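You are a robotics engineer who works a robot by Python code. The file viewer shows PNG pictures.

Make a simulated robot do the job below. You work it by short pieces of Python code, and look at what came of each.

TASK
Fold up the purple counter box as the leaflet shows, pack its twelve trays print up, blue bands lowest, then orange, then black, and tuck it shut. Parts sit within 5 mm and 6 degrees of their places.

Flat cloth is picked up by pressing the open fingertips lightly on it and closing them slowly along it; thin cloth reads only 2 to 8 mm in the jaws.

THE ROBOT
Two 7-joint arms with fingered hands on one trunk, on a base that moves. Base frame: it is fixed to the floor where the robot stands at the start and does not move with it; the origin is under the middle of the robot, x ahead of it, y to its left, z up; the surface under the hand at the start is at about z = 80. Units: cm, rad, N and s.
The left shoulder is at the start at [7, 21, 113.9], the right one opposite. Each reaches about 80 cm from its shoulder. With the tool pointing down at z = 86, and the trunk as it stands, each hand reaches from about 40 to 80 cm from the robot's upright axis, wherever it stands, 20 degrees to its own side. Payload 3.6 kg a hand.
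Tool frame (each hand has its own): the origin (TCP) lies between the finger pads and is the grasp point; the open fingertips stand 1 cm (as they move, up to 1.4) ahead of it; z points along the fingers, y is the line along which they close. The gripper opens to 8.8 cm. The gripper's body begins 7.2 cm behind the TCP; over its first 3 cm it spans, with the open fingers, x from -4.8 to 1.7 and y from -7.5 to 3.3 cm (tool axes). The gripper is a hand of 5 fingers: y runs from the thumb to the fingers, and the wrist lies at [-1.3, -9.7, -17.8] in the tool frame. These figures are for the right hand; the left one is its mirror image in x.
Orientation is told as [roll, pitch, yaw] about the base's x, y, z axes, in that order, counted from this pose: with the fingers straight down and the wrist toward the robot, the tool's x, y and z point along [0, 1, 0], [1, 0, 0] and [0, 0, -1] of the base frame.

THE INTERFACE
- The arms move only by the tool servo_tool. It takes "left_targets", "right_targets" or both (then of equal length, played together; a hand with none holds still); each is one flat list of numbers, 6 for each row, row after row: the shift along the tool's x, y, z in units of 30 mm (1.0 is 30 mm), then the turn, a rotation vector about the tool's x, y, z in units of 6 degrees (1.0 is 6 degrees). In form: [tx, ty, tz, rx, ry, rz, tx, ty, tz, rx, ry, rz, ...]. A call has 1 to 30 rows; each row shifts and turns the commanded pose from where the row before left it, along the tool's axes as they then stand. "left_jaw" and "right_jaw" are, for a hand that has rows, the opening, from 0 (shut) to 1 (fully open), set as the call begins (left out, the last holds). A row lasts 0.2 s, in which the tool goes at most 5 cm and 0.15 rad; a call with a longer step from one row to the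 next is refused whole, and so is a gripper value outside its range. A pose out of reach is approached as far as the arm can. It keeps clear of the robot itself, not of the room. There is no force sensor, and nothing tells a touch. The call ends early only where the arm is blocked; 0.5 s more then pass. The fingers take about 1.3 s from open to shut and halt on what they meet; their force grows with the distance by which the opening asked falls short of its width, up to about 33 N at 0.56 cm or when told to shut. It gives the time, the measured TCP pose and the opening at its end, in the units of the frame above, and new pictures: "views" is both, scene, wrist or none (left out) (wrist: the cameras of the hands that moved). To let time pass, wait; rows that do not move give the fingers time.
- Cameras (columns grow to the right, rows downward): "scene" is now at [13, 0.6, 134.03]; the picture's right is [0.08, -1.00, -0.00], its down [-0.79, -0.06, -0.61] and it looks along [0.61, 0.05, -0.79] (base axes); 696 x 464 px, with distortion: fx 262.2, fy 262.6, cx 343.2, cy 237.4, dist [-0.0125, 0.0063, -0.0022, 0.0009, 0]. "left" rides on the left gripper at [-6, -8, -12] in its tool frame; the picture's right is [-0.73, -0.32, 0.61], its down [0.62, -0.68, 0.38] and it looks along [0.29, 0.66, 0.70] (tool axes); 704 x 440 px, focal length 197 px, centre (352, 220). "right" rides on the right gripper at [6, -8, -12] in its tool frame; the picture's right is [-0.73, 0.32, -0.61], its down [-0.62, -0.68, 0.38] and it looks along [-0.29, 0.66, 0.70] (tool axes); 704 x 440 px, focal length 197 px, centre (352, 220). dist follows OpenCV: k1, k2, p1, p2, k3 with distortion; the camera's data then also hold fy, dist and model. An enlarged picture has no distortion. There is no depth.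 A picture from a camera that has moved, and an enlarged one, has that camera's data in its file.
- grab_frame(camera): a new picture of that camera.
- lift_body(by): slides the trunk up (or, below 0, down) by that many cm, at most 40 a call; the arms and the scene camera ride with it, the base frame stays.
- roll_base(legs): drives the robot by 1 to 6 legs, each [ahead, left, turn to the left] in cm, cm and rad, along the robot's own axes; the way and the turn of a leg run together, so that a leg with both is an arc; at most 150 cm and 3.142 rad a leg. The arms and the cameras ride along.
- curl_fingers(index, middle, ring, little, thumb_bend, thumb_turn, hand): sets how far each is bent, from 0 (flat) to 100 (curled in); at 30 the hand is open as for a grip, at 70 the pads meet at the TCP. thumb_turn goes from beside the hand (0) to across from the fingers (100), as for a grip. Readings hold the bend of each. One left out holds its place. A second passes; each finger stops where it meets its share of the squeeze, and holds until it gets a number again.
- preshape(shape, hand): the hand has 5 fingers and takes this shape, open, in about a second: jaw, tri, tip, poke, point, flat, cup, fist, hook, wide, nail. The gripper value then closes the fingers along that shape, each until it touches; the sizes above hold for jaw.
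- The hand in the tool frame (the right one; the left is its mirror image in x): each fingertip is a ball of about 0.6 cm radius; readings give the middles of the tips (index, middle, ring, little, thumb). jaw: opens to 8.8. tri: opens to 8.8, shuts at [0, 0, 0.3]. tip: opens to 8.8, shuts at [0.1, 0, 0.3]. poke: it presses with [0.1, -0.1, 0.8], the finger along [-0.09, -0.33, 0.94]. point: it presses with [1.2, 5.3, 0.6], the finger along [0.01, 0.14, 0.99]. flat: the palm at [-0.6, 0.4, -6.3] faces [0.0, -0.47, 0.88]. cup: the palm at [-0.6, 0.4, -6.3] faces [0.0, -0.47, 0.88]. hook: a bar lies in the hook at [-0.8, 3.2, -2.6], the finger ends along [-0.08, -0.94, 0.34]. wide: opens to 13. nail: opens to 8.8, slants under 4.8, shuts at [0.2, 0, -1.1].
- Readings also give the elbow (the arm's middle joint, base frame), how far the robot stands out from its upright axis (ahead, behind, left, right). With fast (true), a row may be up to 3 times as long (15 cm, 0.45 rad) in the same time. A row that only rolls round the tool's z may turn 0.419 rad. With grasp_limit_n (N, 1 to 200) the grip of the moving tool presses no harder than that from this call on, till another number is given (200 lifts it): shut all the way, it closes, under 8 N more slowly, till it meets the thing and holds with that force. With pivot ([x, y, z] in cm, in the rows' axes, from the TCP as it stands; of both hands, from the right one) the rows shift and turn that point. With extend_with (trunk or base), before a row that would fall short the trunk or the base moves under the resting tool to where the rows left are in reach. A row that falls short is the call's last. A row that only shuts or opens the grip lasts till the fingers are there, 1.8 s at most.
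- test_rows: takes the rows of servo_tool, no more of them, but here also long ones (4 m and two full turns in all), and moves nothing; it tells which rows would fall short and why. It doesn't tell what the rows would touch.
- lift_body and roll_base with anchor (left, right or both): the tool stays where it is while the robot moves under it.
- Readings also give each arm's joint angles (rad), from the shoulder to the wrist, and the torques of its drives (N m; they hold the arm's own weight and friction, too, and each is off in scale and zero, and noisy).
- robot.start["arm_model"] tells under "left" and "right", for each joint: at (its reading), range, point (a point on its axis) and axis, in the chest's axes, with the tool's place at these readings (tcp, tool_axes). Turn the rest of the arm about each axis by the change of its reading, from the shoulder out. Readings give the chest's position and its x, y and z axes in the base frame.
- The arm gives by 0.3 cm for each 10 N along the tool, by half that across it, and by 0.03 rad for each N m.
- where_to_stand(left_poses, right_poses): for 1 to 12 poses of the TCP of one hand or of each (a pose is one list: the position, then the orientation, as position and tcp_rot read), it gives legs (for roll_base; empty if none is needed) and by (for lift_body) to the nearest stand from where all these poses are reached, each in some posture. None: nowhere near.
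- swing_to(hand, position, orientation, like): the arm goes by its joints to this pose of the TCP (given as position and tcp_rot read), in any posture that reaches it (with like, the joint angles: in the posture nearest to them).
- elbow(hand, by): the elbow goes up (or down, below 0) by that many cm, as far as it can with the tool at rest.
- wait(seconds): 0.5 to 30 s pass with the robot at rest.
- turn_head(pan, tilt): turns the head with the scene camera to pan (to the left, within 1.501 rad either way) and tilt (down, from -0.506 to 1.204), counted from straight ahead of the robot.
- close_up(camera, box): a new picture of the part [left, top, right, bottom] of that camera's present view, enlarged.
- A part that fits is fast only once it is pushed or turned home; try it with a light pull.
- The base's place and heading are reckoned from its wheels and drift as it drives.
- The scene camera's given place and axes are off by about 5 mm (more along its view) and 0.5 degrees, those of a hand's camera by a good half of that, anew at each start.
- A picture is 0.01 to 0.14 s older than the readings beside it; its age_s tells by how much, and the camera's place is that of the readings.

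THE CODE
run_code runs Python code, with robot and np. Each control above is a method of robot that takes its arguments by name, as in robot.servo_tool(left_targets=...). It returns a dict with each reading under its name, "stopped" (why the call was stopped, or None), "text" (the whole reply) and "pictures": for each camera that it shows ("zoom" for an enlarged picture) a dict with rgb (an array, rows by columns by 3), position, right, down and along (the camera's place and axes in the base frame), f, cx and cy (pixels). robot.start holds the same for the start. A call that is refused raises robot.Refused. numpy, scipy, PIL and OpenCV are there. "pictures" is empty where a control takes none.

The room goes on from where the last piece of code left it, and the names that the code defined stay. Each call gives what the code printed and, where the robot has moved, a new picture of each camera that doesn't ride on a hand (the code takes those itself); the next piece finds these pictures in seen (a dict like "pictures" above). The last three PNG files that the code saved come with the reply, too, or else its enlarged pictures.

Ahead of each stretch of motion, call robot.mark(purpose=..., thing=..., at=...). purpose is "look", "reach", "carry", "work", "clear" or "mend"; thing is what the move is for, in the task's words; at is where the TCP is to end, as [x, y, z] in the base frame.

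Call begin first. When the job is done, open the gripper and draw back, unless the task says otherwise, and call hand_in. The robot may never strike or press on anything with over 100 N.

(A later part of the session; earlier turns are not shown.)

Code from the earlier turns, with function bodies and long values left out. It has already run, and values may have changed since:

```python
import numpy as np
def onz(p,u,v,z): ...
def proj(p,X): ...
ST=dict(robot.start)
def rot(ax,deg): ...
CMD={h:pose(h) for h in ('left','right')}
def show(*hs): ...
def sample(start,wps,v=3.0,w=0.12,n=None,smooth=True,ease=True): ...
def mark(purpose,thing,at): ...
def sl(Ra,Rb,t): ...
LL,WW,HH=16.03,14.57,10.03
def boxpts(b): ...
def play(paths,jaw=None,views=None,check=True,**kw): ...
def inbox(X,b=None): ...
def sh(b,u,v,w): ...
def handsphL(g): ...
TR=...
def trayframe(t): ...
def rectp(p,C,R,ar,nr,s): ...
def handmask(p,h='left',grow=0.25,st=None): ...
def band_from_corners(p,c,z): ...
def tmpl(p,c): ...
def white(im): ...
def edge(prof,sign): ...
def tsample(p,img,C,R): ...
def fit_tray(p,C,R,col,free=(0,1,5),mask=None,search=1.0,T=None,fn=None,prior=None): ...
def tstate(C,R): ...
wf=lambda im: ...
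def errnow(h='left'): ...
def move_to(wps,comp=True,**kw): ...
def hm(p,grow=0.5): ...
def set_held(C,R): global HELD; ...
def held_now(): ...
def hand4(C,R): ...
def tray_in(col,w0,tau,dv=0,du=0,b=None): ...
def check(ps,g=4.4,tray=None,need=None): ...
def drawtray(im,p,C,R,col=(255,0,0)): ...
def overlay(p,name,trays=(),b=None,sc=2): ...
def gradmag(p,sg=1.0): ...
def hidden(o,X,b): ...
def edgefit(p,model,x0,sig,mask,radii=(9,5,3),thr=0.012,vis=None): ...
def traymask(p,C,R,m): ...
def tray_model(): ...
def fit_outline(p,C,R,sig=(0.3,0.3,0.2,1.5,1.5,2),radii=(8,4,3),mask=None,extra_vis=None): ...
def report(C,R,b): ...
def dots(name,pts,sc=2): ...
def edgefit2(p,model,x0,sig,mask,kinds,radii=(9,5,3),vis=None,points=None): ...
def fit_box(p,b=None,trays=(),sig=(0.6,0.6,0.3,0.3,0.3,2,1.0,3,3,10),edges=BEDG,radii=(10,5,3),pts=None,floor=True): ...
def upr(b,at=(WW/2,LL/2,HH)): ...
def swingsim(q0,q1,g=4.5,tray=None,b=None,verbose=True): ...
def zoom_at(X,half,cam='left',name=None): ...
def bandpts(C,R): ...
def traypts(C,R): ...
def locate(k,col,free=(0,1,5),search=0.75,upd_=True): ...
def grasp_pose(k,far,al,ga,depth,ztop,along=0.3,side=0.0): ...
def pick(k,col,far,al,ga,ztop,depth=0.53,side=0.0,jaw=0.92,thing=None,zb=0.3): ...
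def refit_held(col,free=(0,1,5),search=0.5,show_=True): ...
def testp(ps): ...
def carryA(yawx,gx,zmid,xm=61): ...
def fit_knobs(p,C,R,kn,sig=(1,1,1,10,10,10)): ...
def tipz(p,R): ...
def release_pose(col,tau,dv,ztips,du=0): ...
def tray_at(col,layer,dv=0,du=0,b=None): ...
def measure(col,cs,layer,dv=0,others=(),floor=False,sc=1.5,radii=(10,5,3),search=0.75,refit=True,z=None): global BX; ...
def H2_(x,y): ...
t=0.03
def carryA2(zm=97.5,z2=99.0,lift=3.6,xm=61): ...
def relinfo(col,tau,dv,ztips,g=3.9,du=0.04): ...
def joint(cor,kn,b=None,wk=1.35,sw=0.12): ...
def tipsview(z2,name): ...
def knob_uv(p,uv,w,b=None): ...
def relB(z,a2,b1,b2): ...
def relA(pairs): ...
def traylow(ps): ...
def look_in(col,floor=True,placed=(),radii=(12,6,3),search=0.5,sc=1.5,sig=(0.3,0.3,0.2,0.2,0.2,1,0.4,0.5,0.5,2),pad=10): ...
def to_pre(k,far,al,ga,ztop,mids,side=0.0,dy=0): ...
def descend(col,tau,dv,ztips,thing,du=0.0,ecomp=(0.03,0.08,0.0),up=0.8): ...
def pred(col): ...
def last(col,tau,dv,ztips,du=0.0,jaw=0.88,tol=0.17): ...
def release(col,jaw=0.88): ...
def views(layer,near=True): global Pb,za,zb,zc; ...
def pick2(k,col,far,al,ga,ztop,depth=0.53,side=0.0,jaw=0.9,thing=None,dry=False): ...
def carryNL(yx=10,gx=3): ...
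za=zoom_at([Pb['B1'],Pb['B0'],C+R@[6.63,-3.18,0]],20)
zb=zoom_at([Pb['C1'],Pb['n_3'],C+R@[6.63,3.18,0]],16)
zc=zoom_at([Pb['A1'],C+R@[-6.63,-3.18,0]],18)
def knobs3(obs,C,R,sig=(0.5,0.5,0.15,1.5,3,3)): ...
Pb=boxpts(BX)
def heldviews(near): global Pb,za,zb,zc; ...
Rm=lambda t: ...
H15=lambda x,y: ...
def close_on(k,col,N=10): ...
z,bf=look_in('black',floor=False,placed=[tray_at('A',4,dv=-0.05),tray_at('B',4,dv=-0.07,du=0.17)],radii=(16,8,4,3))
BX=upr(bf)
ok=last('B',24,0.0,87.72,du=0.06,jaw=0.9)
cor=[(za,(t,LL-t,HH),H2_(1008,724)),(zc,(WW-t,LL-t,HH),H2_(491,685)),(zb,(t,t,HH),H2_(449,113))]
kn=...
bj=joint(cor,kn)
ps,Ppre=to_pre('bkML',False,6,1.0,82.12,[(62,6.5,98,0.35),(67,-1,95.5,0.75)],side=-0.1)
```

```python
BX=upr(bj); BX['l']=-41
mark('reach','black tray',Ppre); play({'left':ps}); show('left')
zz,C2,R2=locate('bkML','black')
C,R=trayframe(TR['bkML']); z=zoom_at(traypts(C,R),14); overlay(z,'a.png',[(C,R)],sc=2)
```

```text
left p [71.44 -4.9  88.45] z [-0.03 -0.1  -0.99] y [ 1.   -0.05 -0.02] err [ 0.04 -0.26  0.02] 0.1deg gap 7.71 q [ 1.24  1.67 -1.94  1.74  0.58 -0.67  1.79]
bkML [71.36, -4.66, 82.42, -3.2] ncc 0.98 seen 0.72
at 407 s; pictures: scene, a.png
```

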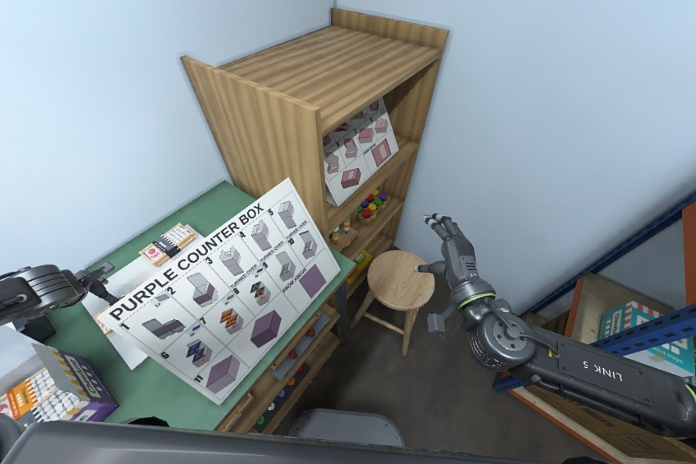

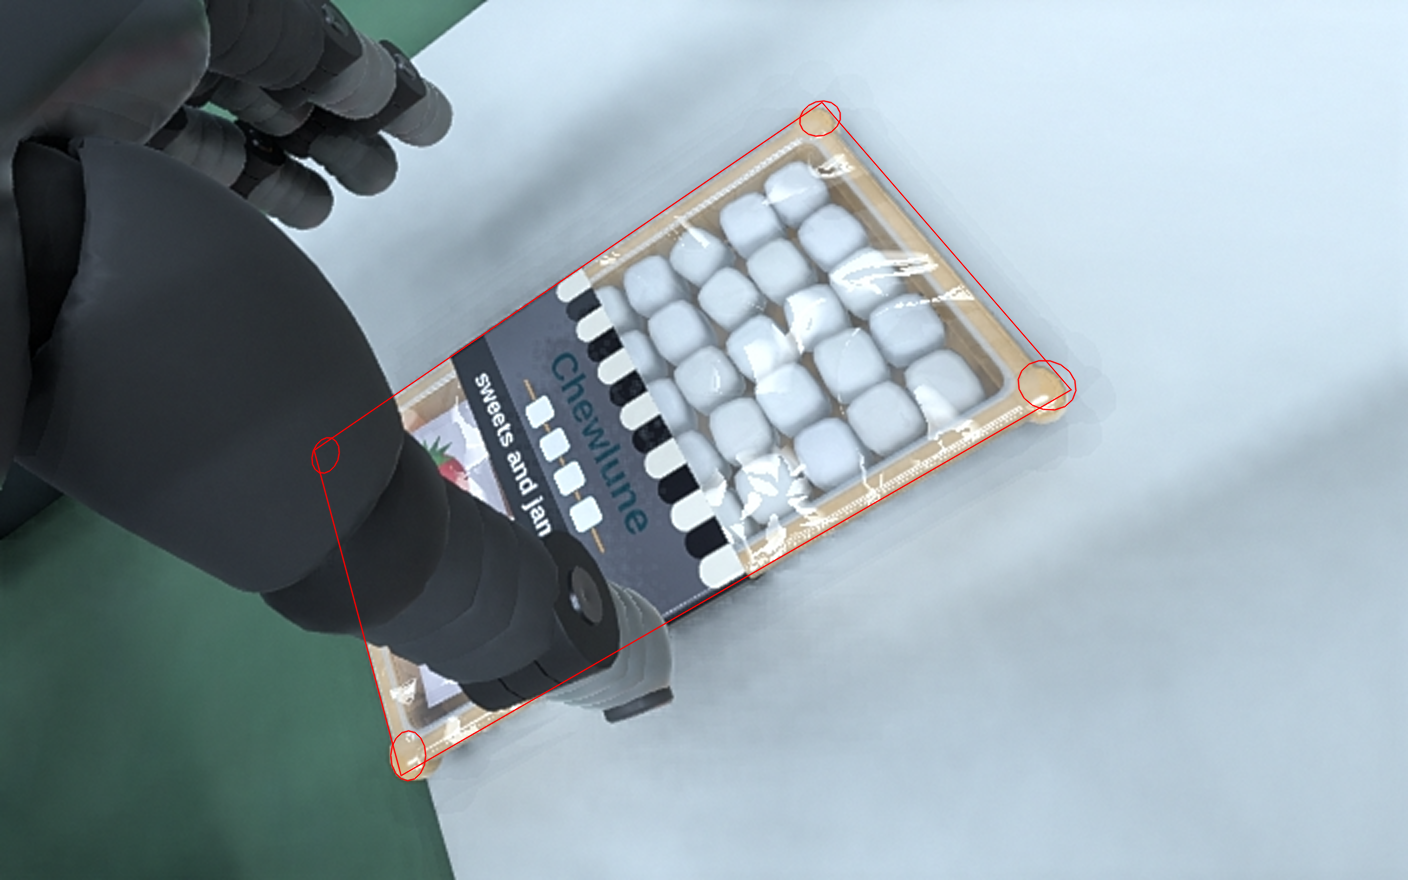

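```python
def tipz(p,R): return (p+np.array(ST['left_fingertips'])@R.T)[:,2].min()
FTs=ST['left_fingertips']; ST['left_fingertips']=[[-0.46,3.87,0.35],[0.96,3.93,0.29],[2.32,3.78,0.09],[3.56,3.7,-1.08],[-0.1,-3.78,0.36]]
for zt in (89.33,):
  for tau in (10,14,18,22):
    for g in (3.9,4.6):
        p_,R_=relinfo('A',tau,0.05,zt,g=g)
    ps=sample(CMD['left'],[(np.array([66,-2,97.]),sl(CMD['left'][1],R_,0.3)),(np.array([63,10,98.]),R_),(p_+[0,0,5],R_),(p_,R_)],v=3); o=check(ps,3.9)
ST['left_fingertips']=FTs
```

```text
tau 10 dv 0.05 TCP [64.45 15.09 90.25] pivot v,w [7.07 8.54] ->centre v 4.07 tips v [0.6  0.52 8.16] {'Kw': (-0.06, 'mid'), 'l': (-0.06, 'mid')}
tau 10 dv 0.05 TCP [64.45 15.09 90.25] pivot v,w [7.07 8.54] ->centre v 4.07 tips v [0.6  0.52 8.16] {'Kw': (-0.38, 'mid'), 'l': (-0.59, 'mid')}
rows 13 {'Kw': (-0.1, 'mid', 12), 'w': (2.4, 'th', 7), 'l': (-0.1, 'mid', 12)} arm: m 0.17 clr 5.6 err 0.0 [ 1.53  2.36 -2.27  1.94  0.12 -0.4   1.65] [ 34.  31. 125.]
tau 14 dv 0.05 TCP [64.34 15.1  90.5 ] pivot v,w [7.08 8.62] ->centre v 4.08 tips v [0.74 0.65 8.19] {'Kw': (0.29, 'mid'), 'l': (0.29, 'mid')}
tau 14 dv 0.05 TCP [64.34 15.1  90.5 ] pivot v,w [7.08 8.62] ->centre v 4.08 tips v [0.74 0.65 8.19] {'Kw': (0.14, 'mid'), 'l': (-0.13, 'mid')}
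rows 13 {'Kw': (0.3, 'mid', 12), 'w': (2.1, 'th', 7), 'l': (0.3, 'mid', 12)} arm: m 0.14 clr 5.4 err 0.0 [ 1.57  2.4  -2.3   1.96 -0.06 -0.42  1.76] [ 33.  32. 124.]
tau 18 dv 0.05 TCP [64.22 15.1  90.75] pivot v,w [7.09 8.7 ] ->centre v 4.09 tips v [0.91 0.82 8.22] {'Kw': (0.78, 'mid'), 'l': (0.75, 'mid')}
tau 18 dv 0.05 TCP [64.22 15.1  90.75] pivot v,w [7.09 8.7 ] ->centre v 4.09 tips v [0.91 0.82 8.22] {'Kw': (0.71, 'mid'), 'l': (0.38, 'mid')}
rows 13 {'Kw': (0.8, 'mid', 12), 'w': (1.9, 'th', 7), 'l': (0.8, 'mid', 12), 'leaf': (2.5, 'cam', 5)} arm: m 0.11 clr 5.1 err 0.0 [ 1.61  2.44 -2.33  1.98 -0.25 -0.44  1.87] [ 31.  32. 123.]
tau 22 dv 0.05 TCP [64.08 15.11 90.99] pivot v,w [7.1  8.78] ->centre v 4.10 tips v [1.11 1.02 8.25] {'Kw': (1.31, 'mid'), 'l': (1.24, 'mid')}
tau 22 dv 0.05 TCP [64.08 15.11 90.99] pivot v,w [7.1  8.78] ->centre v 4.10 tips v [1.11 1.02 8.25] {'Kw': (1.3, 'mid'), 'l': (0.9, 'mid')}
rows 13 {'Kw': (1.3, 'mid', 12), 'w': (1.6, 'th', 7), 'l': (1.2, 'mid', 12), 'leaf': (1.8, 'cam', 5)} arm: m 0.08 clr 4.9 err 0.0 [ 1.64  2.48 -2.37  1.99 -0.43 -0.47  1.99] [ 30.  32. 123.]
at 407 s; pictures: none, as the robot has not moved
```

```python
pick2('bkML','black',False,6,1.0,82.12,depth=0.55,side=-0.1,jaw=0.9,thing='black tray'); print(ST['left_bend'])
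```

```text
rows 5 {} arm: m 0.50 clr 6.7 err 0.0 [ 1.14  1.49 -2.06  1.57  0.35 -0.55  2.11] [ 52.  14. 123.]
[ 0.59  0.69  0.54 -0.43  0.37] [(0.6, 0.0), (0.57, 0.0), (0.54, 0.0), (0.51, 0.0), (0.5, 0.0)] every row is in reach
off [-0.1   0.13 -0.12] depths [ 0.66  0.79  0.67 -0.54  0.44]
gap 6.36 band [0.   0.15] 0.97 0.21
[[-0.47, 3.74, 0.34], [0.89, 3.74, 0.28], [2.25, 3.7, 0.0], [-0.07, -4.03, 0.24]] [ 0.13 -0.1  -0.66]
[41.0, 41.0, 42.0, 44.0, 41.0, 98.0]
at 410 s; pictures: scene, a.png
```

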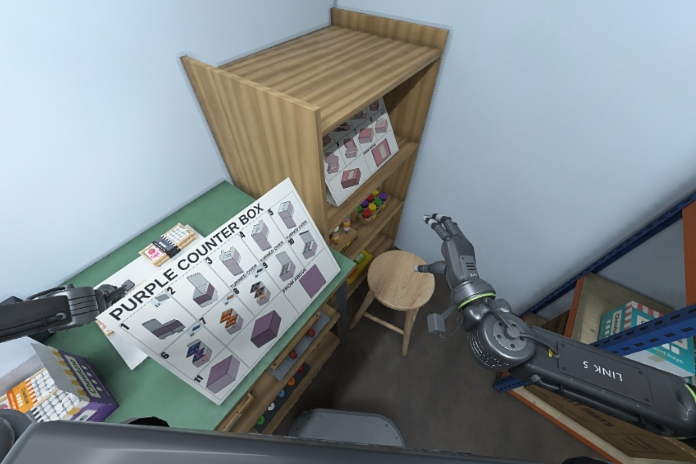

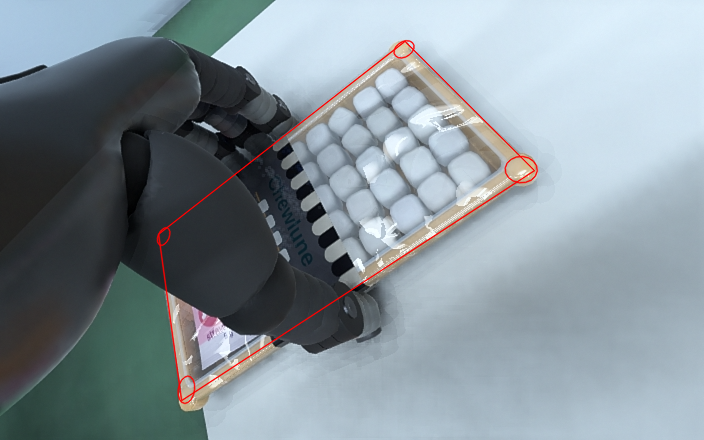

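```python
p,R=CMD['left']; ENT=hand4(*tray_in('A',14.9,12,dv=1.2)); Re=ENT[1]
wps=[(p+[0,0,3.8],R),(np.array([69.5,-5.0,91.5]),sl(R,Re,0.05)),(np.array([66.5,-3.2,96.8]),sl(R,Re,0.2)),(np.array([64.0,6.0,98.0]),sl(R,Re,0.6)),ENT]
ps=sample(CMD['left'],wps,v=3.2); o=check(ps,3.9,tray=HELD,need={'*':0.8}); print(testp(ps)); print(traylow(ps))
mark('carry','black tray',ENT[0]); play({'left':ps}); show('left')
z,bf=look_in('black',floor=False,placed=[tray_at('A',4,dv=-0.05),tray_at('B',5,dv=-0.07,du=-0.06)],radii=(16,8,4,3))
```

```text
rows 13 {'w': (1.0, 'tray', 12)} arm: m 0.09 clr 5.5 err 0.0 [ 1.35  2.47 -2.06  2.1   0.22 -0.4   1.62] [ 31.  32. 130.]
every row is in reach
[([71.1, -4.5], 82.6), ([71.1, -4.5], 85.5), ([70.3, -4.7], 88.3), ([69.2, -4.8], 91.1), ([67.9, -4.2], 93.6), ([66.4, -3.0], 95.7), ([65.2, -0.4], 96.3), ([64.4, 2.5], 96.5), ([63.9, 5.4], 96.6), ([63.7, 8.3], 96.5), ([63.5, 11.3], 96.1), ([63.3, 14.2], 95.5), ([63.3, 15.5], 95.2)]
left p [63.53 15.27 96.79] z [ 0.18 -0.11 -0.98] y [ 0.98 -0.08  0.19] err [ 0.   -0.02 -0.12] 0.2deg gap 6.4 q [ 1.36  2.49 -2.04  2.11  0.29 -0.41  1.55]
band [-0.21  0.06] 0.93 0.27
tray fit d [ 0.13 -0.01 -0.12  0.37  1.25  1.54] med 0.14 inl 1.00 n 45
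box fit d [-0.3   0.06  0.09 -0.03  0.    0.1   0.03  0.04 -0.19  0.  ] med 0.58 inl 0.98 [32, 0, 12]
centre uvw [ 7.1   5.35 16.86] gapT [0.1  0.03] gapN [0.42 0.49] yaw 2.4 roll -11.6 pitch -1.4 phi 92.1
at 413 s; pictures: scene, a.png, b.png
```

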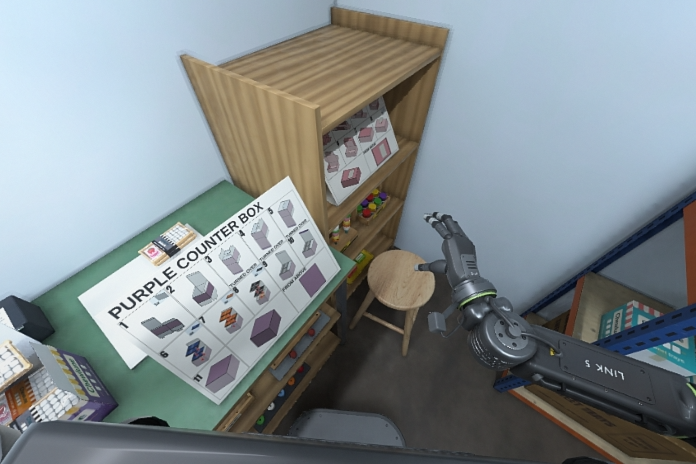

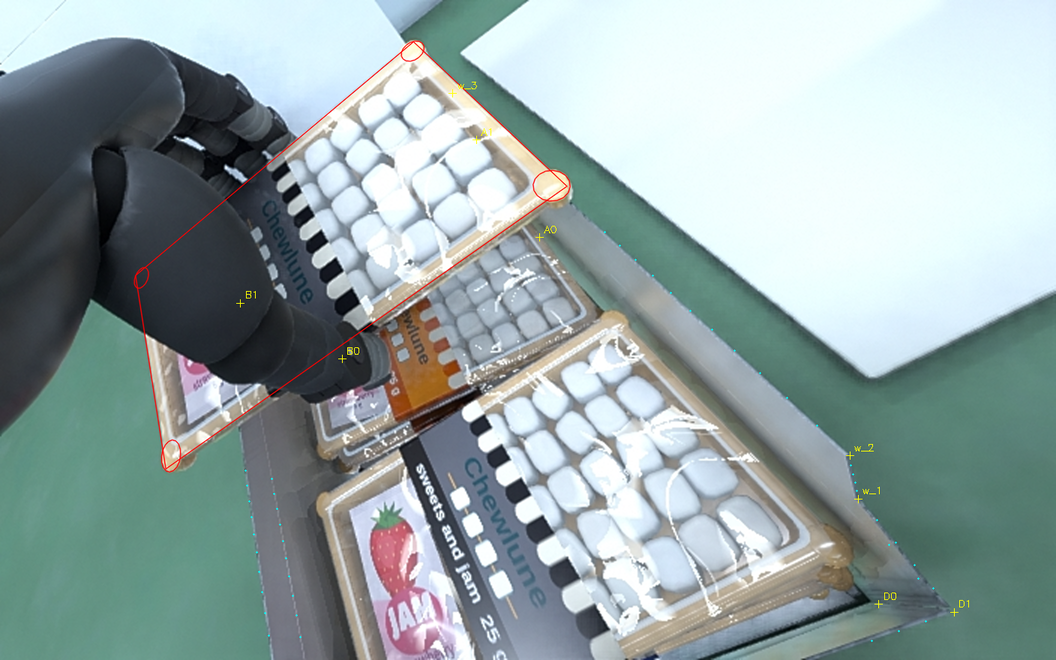

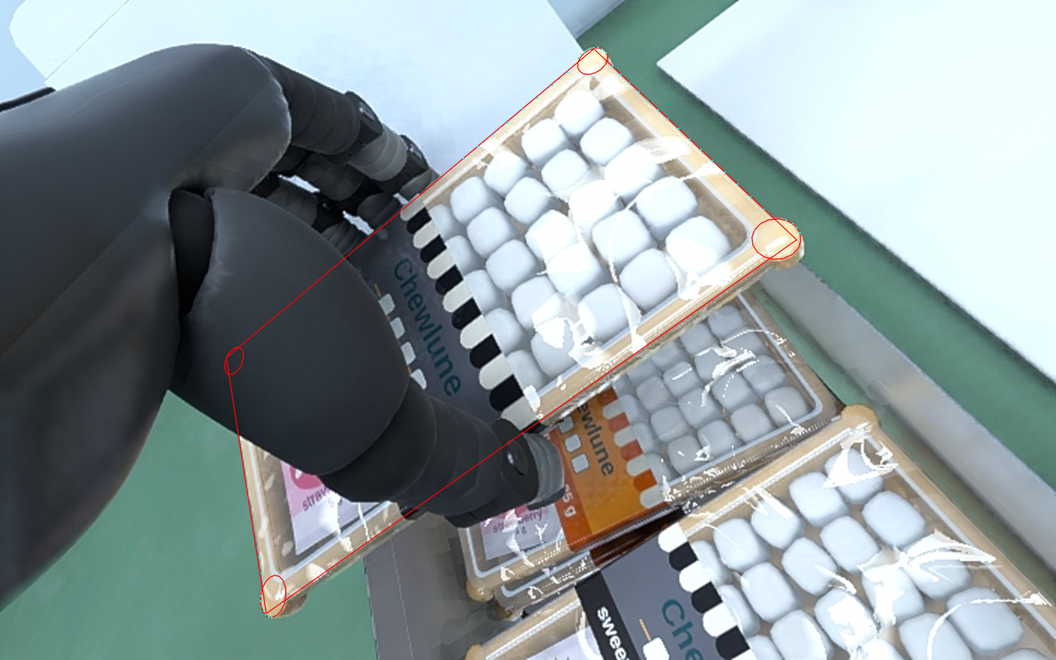

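```python
BX=upr(bf); BX['l']=-41
descend('A',17,0.05,89.35,'black tray',du=0.04,ecomp=(0.0,0.0,0))
z,bf=look_in('black',floor=False,placed=[tray_at('A',4,dv=-0.05),tray_at('B',5,dv=-0.07,du=-0.06)],radii=(16,8,4,3),pad=20)
```

```text
tau 17 dv 0.05 TCP [64.25 15.44 90.66] pivot v,w [7.08 8.28] ->centre v 4.08 tips v [0.69 0.77 8.13] {'Kw': (0.45, 'mid'), 'l': (0.38, 'mid')}
rows 5 {'T': (0.3, 'tray', 4), 'N': (0.3, 'tray', 4), 'Kw': (1.2, 'mid', 4), 'w': (0.3, 'tray', 4), 'n': (0.3, 'tray', 4), 'l': (1.0, 'mid', 4)} arm: m 0.03 clr 17.7 err 0.0 [ 1.68  2.53 -2.27  2.    0.02 -0.42  1.51] [ 29.  32. 121.]
every row is in reach
left p [63.97 15.43 91.53] z [ 0.27 -0.1  -0.96] y [ 0.96 -0.1   0.28] err [-0.13 -0.01  0.07] 0.3deg gap 6.4 q [ 1.62  2.5  -2.28  2.   -0.09 -0.41  1.68]
band [ 0.14 -0.15] 0.98 0.21
tray fit d [ 0.1  -0.   -0.06  0.07  1.41  0.09] med 0.19 inl 1.00 n 45
box fit d [-0.01  0.16  0.06 -0.02 -0.01  0.08 -0.02  0.06 -0.11  0.  ] med 0.51 inl 0.85 [22, 0, 4]
centre uvw [ 7.34  4.77 11.5 ] gapT [0.28 0.34] gapN [0.24 0.18] yaw 1.1 roll -16.7 pitch -1.4 phi 92.1
at 414 s; pictures: scene, a.png, b.png
```

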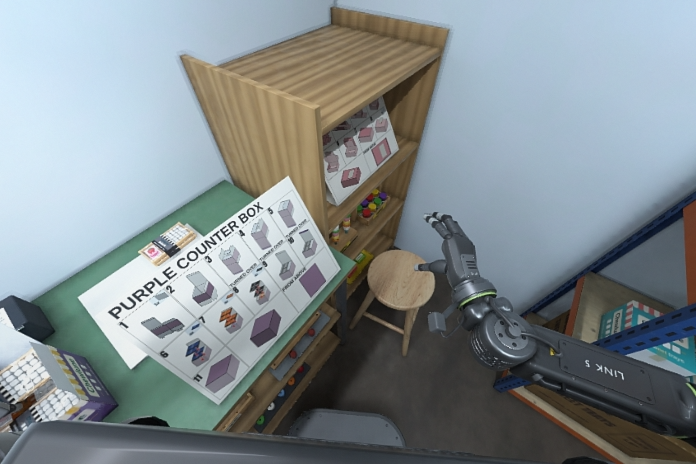

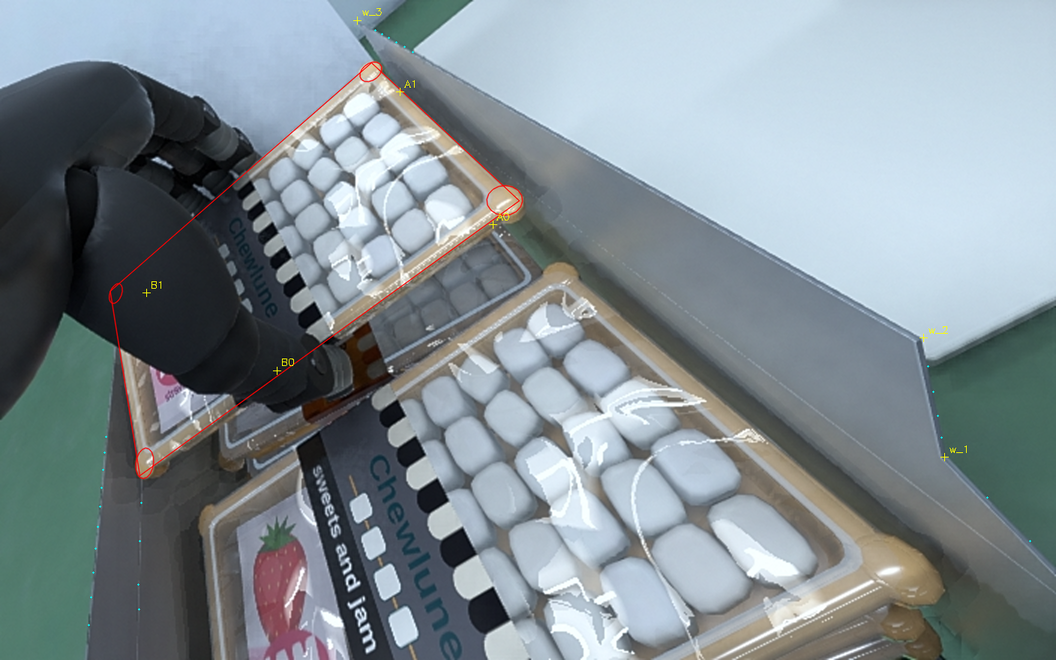

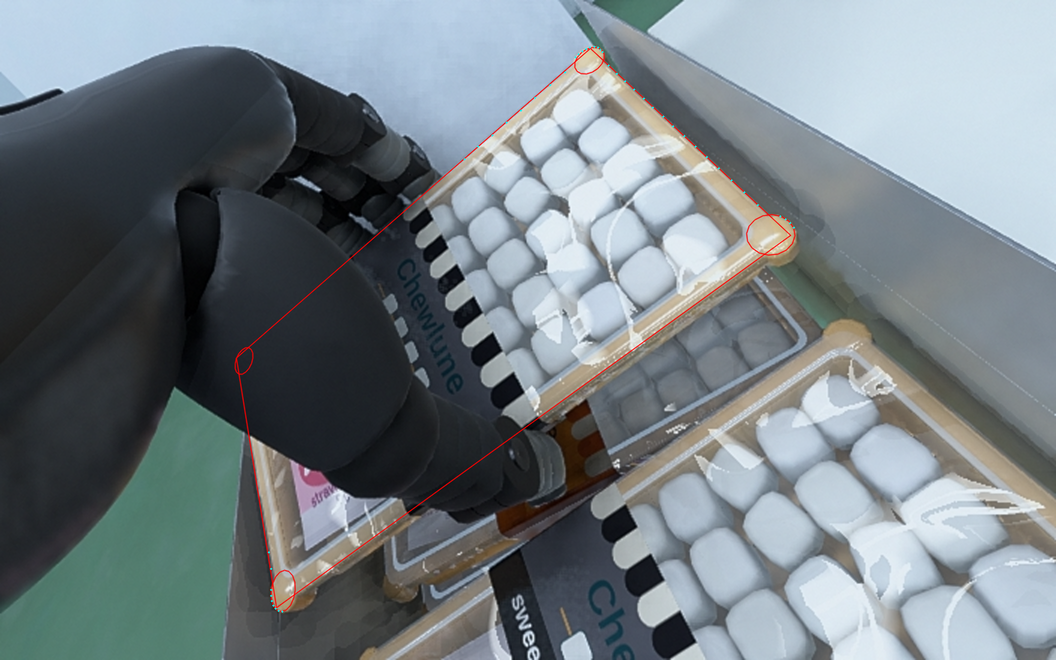

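```python
def H15(x,y): return np.array([(x+.5)/1.5-.5,(y+.5)/1.5-.5])
wk=1.35-0.07+1.625*4; c=sh(bf,7.22,11.93,wk); Rk=bf['R']@rot([0,0,1],3.09)
for (a,n),uv in (((-1,-1),(560,275)),((-1,1),(898,563)),((1,-1),(212,513))):
    X=c+Rk@[a*6.63,n*3.18,0]; Y=onz(z,H15(*uv),X[2]); print((a,n),(proj(z,X)[0]*1.5).round(0),uv,(inbox(np.ravel(Y),bf)-inbox(X,bf)).round(2))
print(bf['p'],BX['p'])
```

```text
Traceback (most recent call last):
  File "code306", line 4, in <module>
    X=c+Rk@[a*6.63,n*3.18,0]; Y=onz(z,H15(*uv),X[2]); print((a,n),(proj(z,X)[0]*1.5).round(0),uv,(inbox(np.ravel(Y),bf)-inbox(X,bf)).round(2))
                                ~~~^^^^^^^^^^^^^^^^^
TypeError: onz() missing 1 required positional argument: 'z'
at 414 s; pictures: none, as the robot has not moved
```

```python
for (a,n),uv in (((-1,-1),(560,275)),((-1,1),(898,563)),((1,-1),(212,513))):
    X=c+Rk@[a*6.63,n*3.18,0]; Y=onz(z,*H15(*uv),X[2]); print((a,n),(proj(z,X)[0]*1.5).round(0),uv,(inbox(np.ravel(Y),bf)-inbox(X,bf)).round(2))
print(bf['p'],BX['p'])
```

```text
(-1, -1) [563. 273.] (560, 275) [ 0.1  -0.01  0.  ]
(-1, 1) [904. 569.] (898, 563) [-0.   -0.07 -0.  ]
(1, -1) [207. 521.] (212, 513) [-0.24 -0.14 -0.  ]
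[68.11  8.29 80.47] [68.12  8.12 80.41]
at 414 s; pictures: none, as the robot has not moved
```

```python
BX=upr(bf); BX['l']=-41
ok=last('A',17,0.05,89.33,du=0.0,jaw=0.9); print(ok)
def viewsA():
    global za,zb,zc,Pb
    Pb=boxpts(BX); za=zoom_at([Pb['A1'],sh(BX,0.5,9.5,8),sh(BX,0.5,0.5,8)],22); zb=zoom_at([sh(BX,14,3,8),sh(BX,14,10,8),sh(BX,14.5,8,11.4)],22); zc=zoom_at([Pb['A1'],Pb['B1'],Pb['w_1'],sh(BX,14,10,8)],20)
    overlay(za,'a.png',sc=2); overlay(zb,'b.png',sc=2); overlay(zc,'c.png',sc=2)
if ok: viewsA()
```

```text
tau 17 dv 0.05 TCP [64.05 15.35 90.64] pivot v,w [7.08 8.19] ->centre v 4.08 tips v [0.85 0.94 8.28] {'Kw': (0.49, 'mid'), 'l': (0.47, 'mid')}
pivot w 8.13 -> v 3.99 u 7.24 yaw 1.5 tips z [91.53 91.48 91.66 89.4 ] v [0.77 0.86 8.21]
err u -0.05 v -0.08
[34.0, 34.0, 34.0, 35.0, 35.0, 98.0] [[6.07, -0.0, 11.22], [7.55, -0.06, 11.11], [8.91, 0.01, 11.39], [6.8, 8.82, 8.76]]
True
at 417 s; pictures: scene, a.png, b.png, c.png
```

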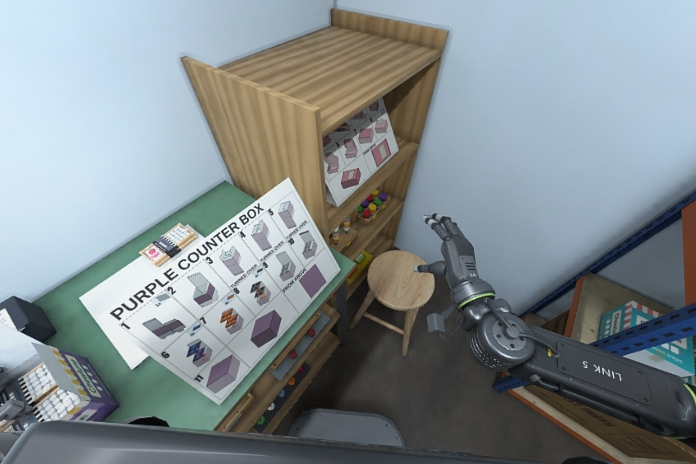

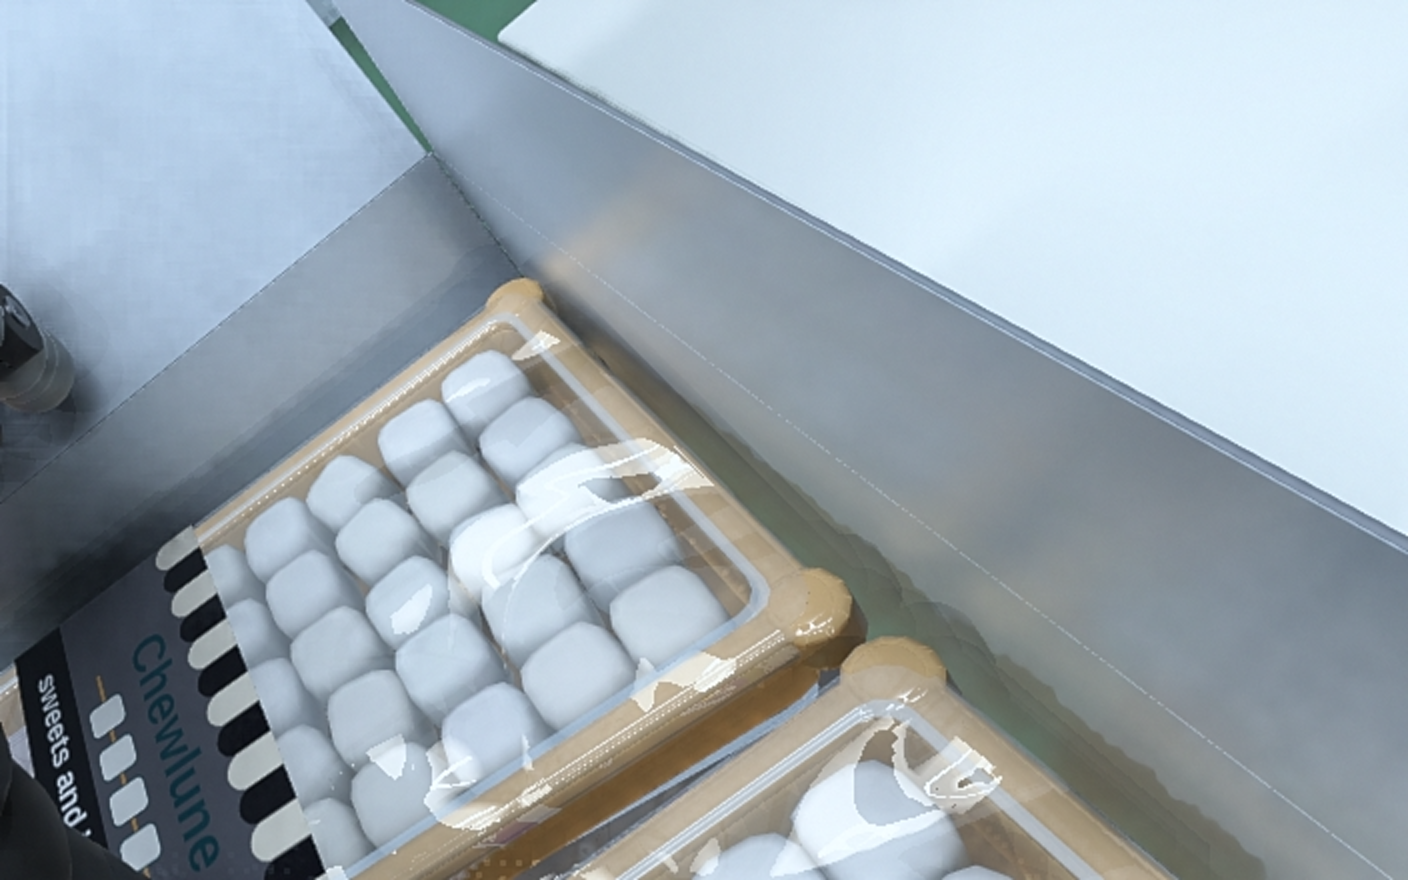

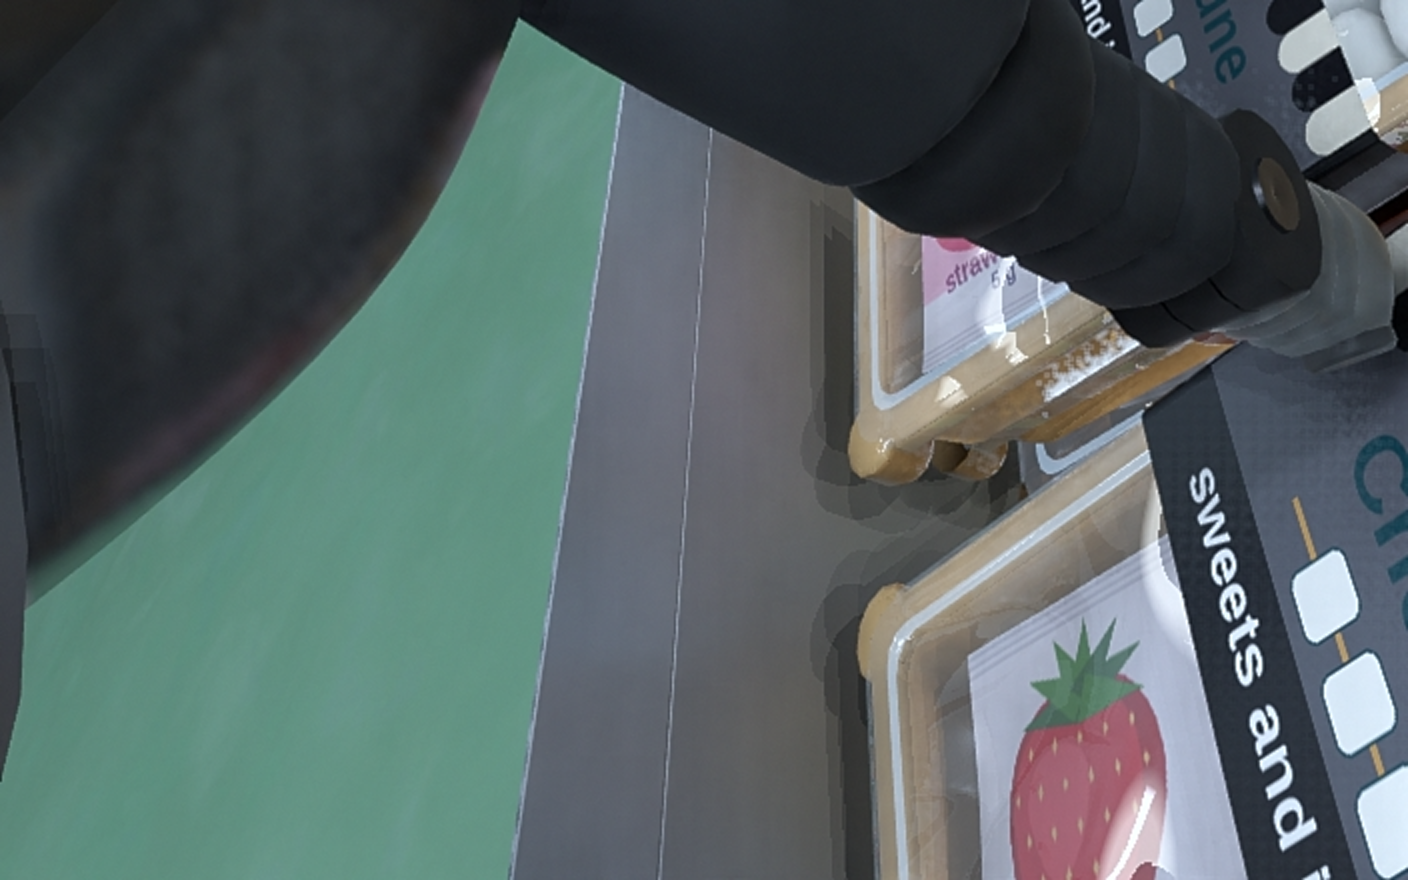

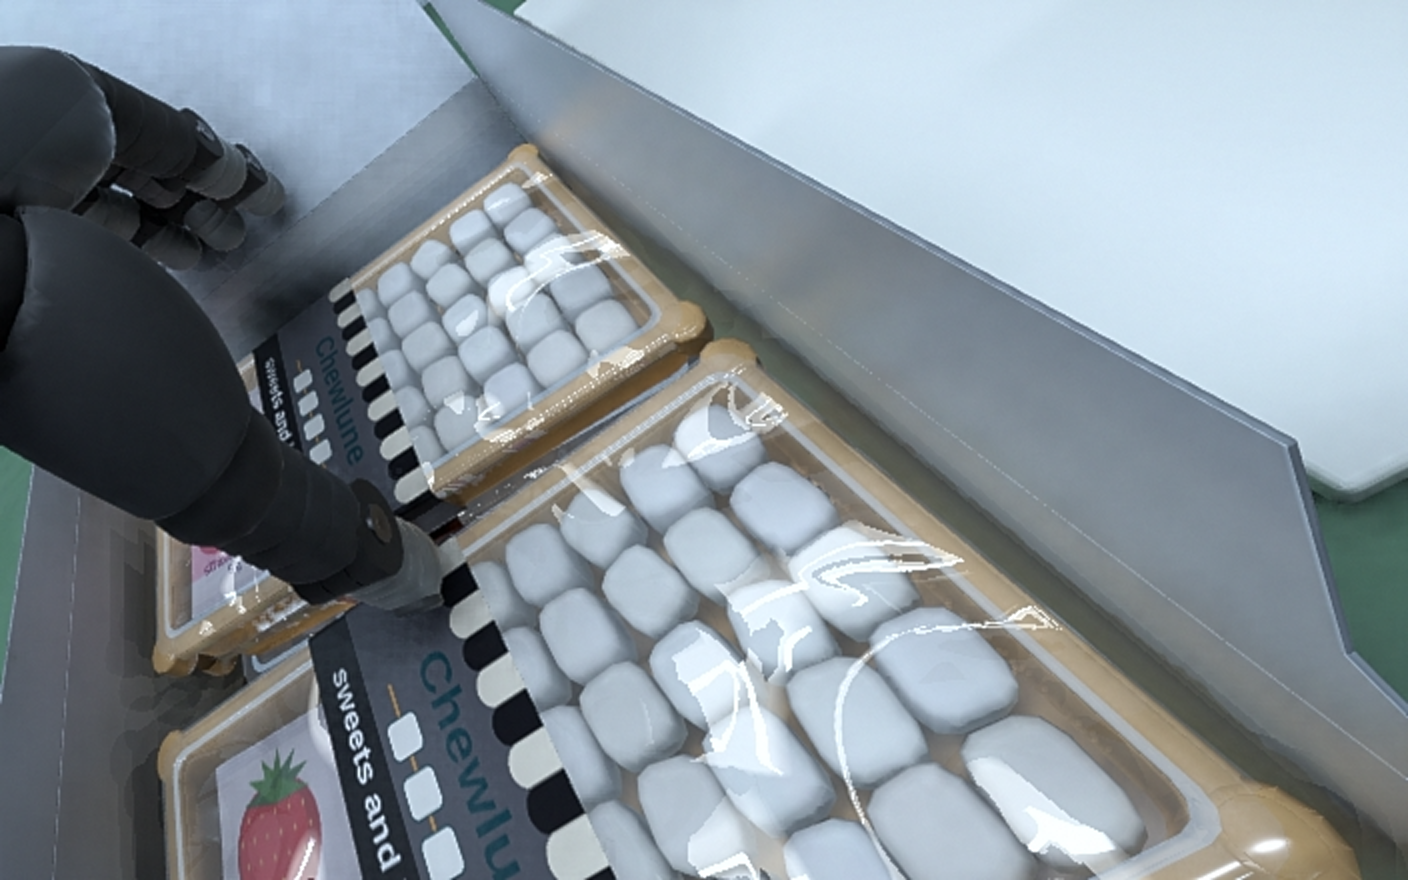

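```python
def uvw(X,b=None):
    b=b or BX; Y=inbox(X,b); ph=np.radians(b['phi']); return (Y[0]-Y[1]/np.tan(ph),Y[1]/np.sin(ph),Y[2])
cor=[(za,(t,t,HH),H2_(433,152)),(zc,tuple(np.array(uvw(Pb['w_1']))+[t,0,0]),H2_(1350,652)),(zc,tuple(np.array(uvw(Pb['w_2']))+[t,0,0]),H2_(1288,443))]
kn=[('A5',za,(-1,-1),H2_(516,301)),('A5',za,(-1,1),H2_(810,602)),('A5',zb,(1,1),H2_(873,440)),('B5',za,(-1,-1),H2_(893,672)),('B5',zb,(1,-1),H2_(890,628)),('B5',zc,(-1,1),H2_(1278,838))]
bj=joint(cor,kn)
for uv in ((711,128),(660,879)):
    r=onz(zb,*H2_(*uv),(bj['p']+bj['R']@[WW,8,HH])[2]); print(np.round(uvw(np.ravel(r),bj),2))
ps,Ppre=to_pre('bkFR',False,6,1.0,83.75,[(65.5,5,97.5,0.5),(71,-6,96,0.85),(76.5,-17,93,1.0)],side=-0.1)
o=check(ps,4.5); print(testp(ps),Ppre)
```

```text
[-0.03 -0.17 -0.2  -0.41  0.22  0.02  0.04 -0.02] {'A5': array([ 7.26,  3.99, -1.14]), 'B5': array([ 7.33, 11.85,  2.81])}
[ 0.1  0.1 -0.8  0.3  0.6 -0.3  0.6 -0.  -0.7 -0.1  0.7  0.4  0.5 -0.6 -0.5  0.1 -0.3  0.3 -1.4  1.2]
[14.78  3.06 10.05]
[14.73 11.   10.02]
rows 15 {'Kw': (2.3, 'mid', 0), 'w': (1.4, 'th', 3), 'l': (1.6, 'mid', 0)} arm: m 0.07 clr 6.9 err 0.0 [ 1.22  1.1  -1.68  1.1   0.93 -0.81  1.47] [ 54.   2. 120.]
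every row is in reach [ 79.34 -22.59  90.06]
at 417 s; pictures: scene
```

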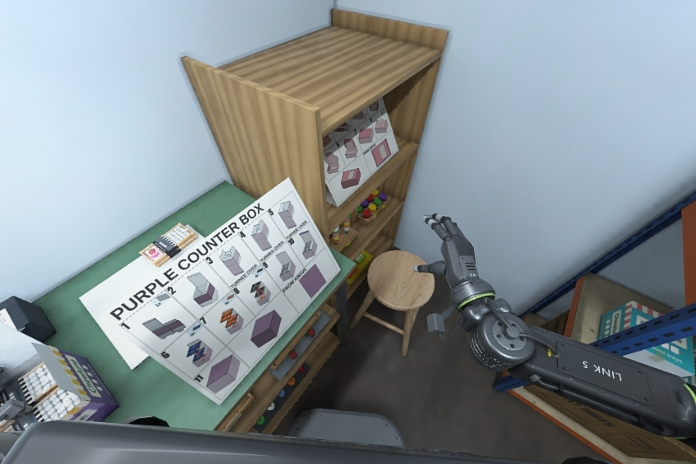

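```python
BX=upr(bj); BX['l']=-41
print([(round(float(x['m']),2),round(float(x['c']),1)) for x in o])
mark('reach','black tray',Ppre); play({'left':ps}); show('left')
zz,C2,R2=locate('bkFR','black')
C,R=trayframe(TR['bkFR']); z=zoom_at(traypts(C,R),14); overlay(z,'a.png',[(C,R)],sc=2)
```

```text
[(0.1, 17.2), (0.07, 17.0), (0.14, 14.6), (0.26, 11.8), (0.32, 9.6), (0.37, 7.8), (0.44, 6.9), (0.53, 7.0), (0.52, 8.1), (0.51, 8.9), (0.5, 9.4), (0.51, 9.7), (0.54, 9.6), (0.58, 8.9), (0.6, 8.3)]
left p [ 79.17 -22.63  90.1 ] z [-0.02 -0.1  -0.99] y [ 1.   -0.02 -0.02] err [-0.17 -0.04  0.04] 0.2deg gap 7.88 q [ 1.13  1.13 -1.51  1.15  0.88 -0.87  1.44]
bkFR [79.27, -22.2, 84.05, 0.92] ncc 0.99 seen 0.71
at 420 s; pictures: scene, a.png
```

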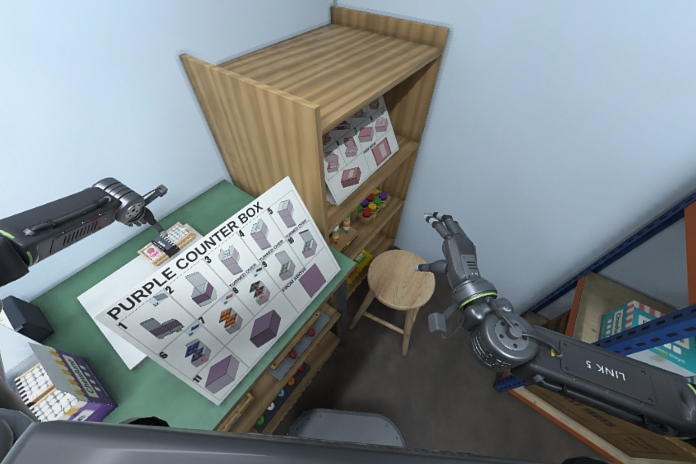

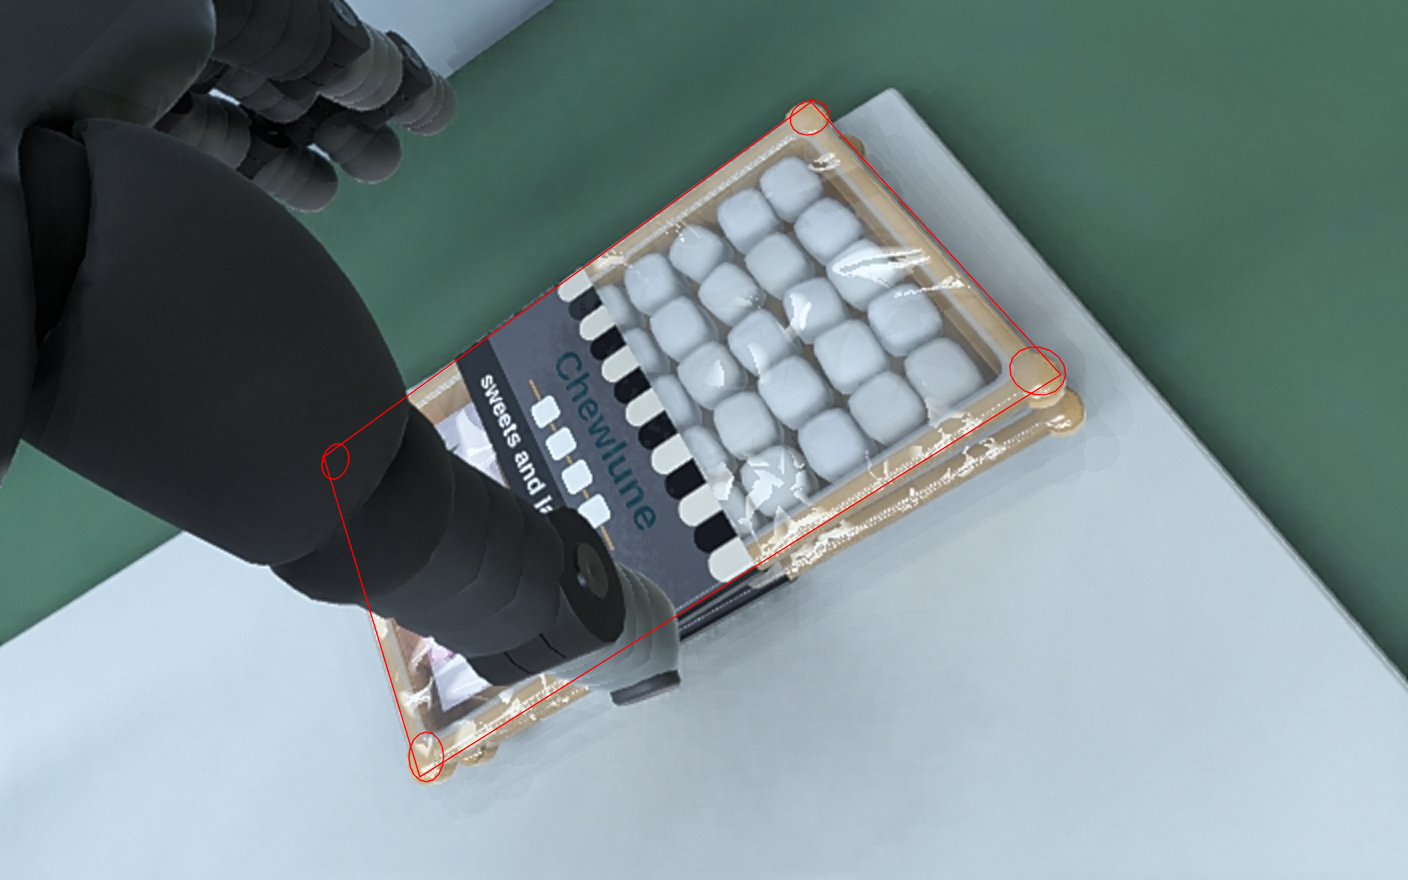

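```python
pick2('bkFR','black',False,6,1.0,83.75,depth=0.55,side=-0.1,jaw=0.9,thing='black tray'); print(ST['left_bend'])
```

```text
rows 5 {} arm: m 0.57 clr 4.0 err 0.0 [ 1.02  0.99 -1.54  0.92  0.88 -0.72  1.46] [ 53.  -0. 116.]
[ 0.59  0.69  0.54 -0.43  0.37] [(0.57, 0.0), (0.61, 0.0), (0.64, 0.0), (0.68, 0.0), (0.7, 0.0)] every row is in reach
off [ 0.31 -0.2   0.01] depths [ 0.61  0.81  0.59 -0.69  0.34]
gap 6.74 band [-0.01 -0.09] 0.96 0.20
[[-0.56, 3.99, 0.4], [0.99, 3.87, 0.33], [2.29, 3.78, -0.01], [-0.12, -3.75, 0.24]] [ 0.31  0.14 -0.52]
[39.0, 40.0, 41.0, 44.0, 41.0, 98.0]
at 423 s; pictures: scene, a.png
```

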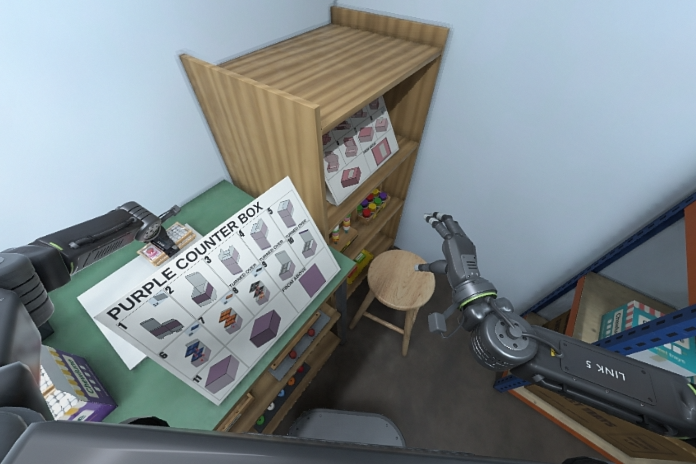

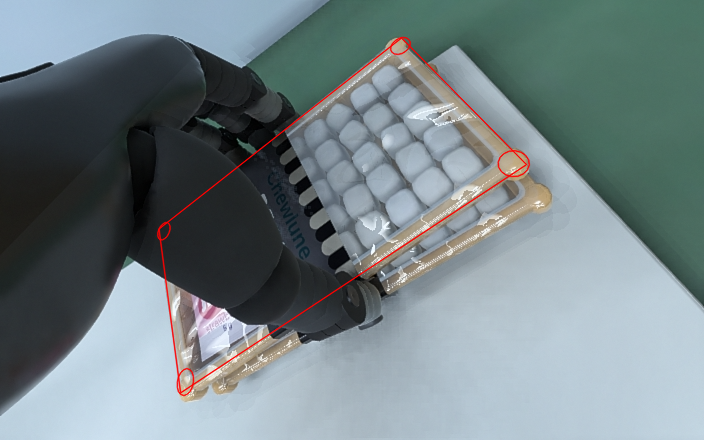

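```python
p,R=CMD['left']; ENT=hand4(*tray_in('A',14.9,12,dv=1.2)); Re=ENT[1]
wps=[(p+[0,0,3.6],R),(np.array([76.5,-17.5,92.0]),sl(R,Re,0.03)),(np.array([70.0,-6.0,96.8]),sl(R,Re,0.2)),(np.array([65.0,5.5,98.0]),sl(R,Re,0.6)),ENT]
ps=sample(CMD['left'],wps,v=3.4); o=check(ps,3.9,tray=HELD,need={'*':0.8}); print(testp(ps)); print(traylow(ps))
mark('carry','black tray',ENT[0]); play({'left':ps}); show('left')
z,bf=look_in('black',floor=False,placed=[tray_at('A',5,dv=-0.05),tray_at('B',5,dv=-0.1,du=0)],radii=(16,8,4,3),pad=20)
```

```text
rows 16 {'w': (1.0, 'tray', 15), 'l': (2.7, 'tray', 9)} arm: m 0.12 clr 5.0 err 0.0 [ 1.22  2.45 -2.03  2.13  0.05 -0.4   1.87] [ 32.  31. 132.]
every row is in reach
[([79.5, -22.1], 84.2), ([79.3, -21.7], 87.3), ([78.0, -19.6], 89.3), ([76.6, -17.1], 90.9), ([75.2, -14.7], 92.3), ([73.7, -12.1], 93.5), ([72.2, -9.5], 94.6), ([70.7, -6.7], 95.3), ([69.3, -3.9], 95.8), ([67.9, -1.1], 96.1), ([66.5, 1.9], 96.4), ([65.4, 4.9], 96.5), ([64.5, 7.9], 96.3), ([63.8, 11.1], 96.0), ([63.2, 14.2], 95.5), ([63.0, 15.6], 95.2)]
left p [62.86 15.16 97.09] z [ 0.18 -0.11 -0.98] y [ 0.98 -0.06  0.18] err [-0.06 -0.08  0.13] 0.6deg gap 6.75 q [ 1.23  2.45 -2.03  2.13  0.08 -0.4   1.84]
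band [ 0.09 -0.08] 0.98 0.18
tray fit d [ 0.09  0.04 -0.01  0.18  0.82  0.65] med 0.13 inl 1.00 n 45
box fit d [-0.01  0.03  0.1  -0.01  0.01 -0.05 -0.04 -0.05 -0.14  0.  ] med 0.30 inl 1.00 [37, 0, 9]
centre uvw [ 7.32  5.64 17.22] gapT [0.32 0.27] gapN [0.2  0.26] yaw 2.4 roll -11.5 pitch -0.9 phi 92.1
at 428 s; pictures: scene, a.png, b.png
```

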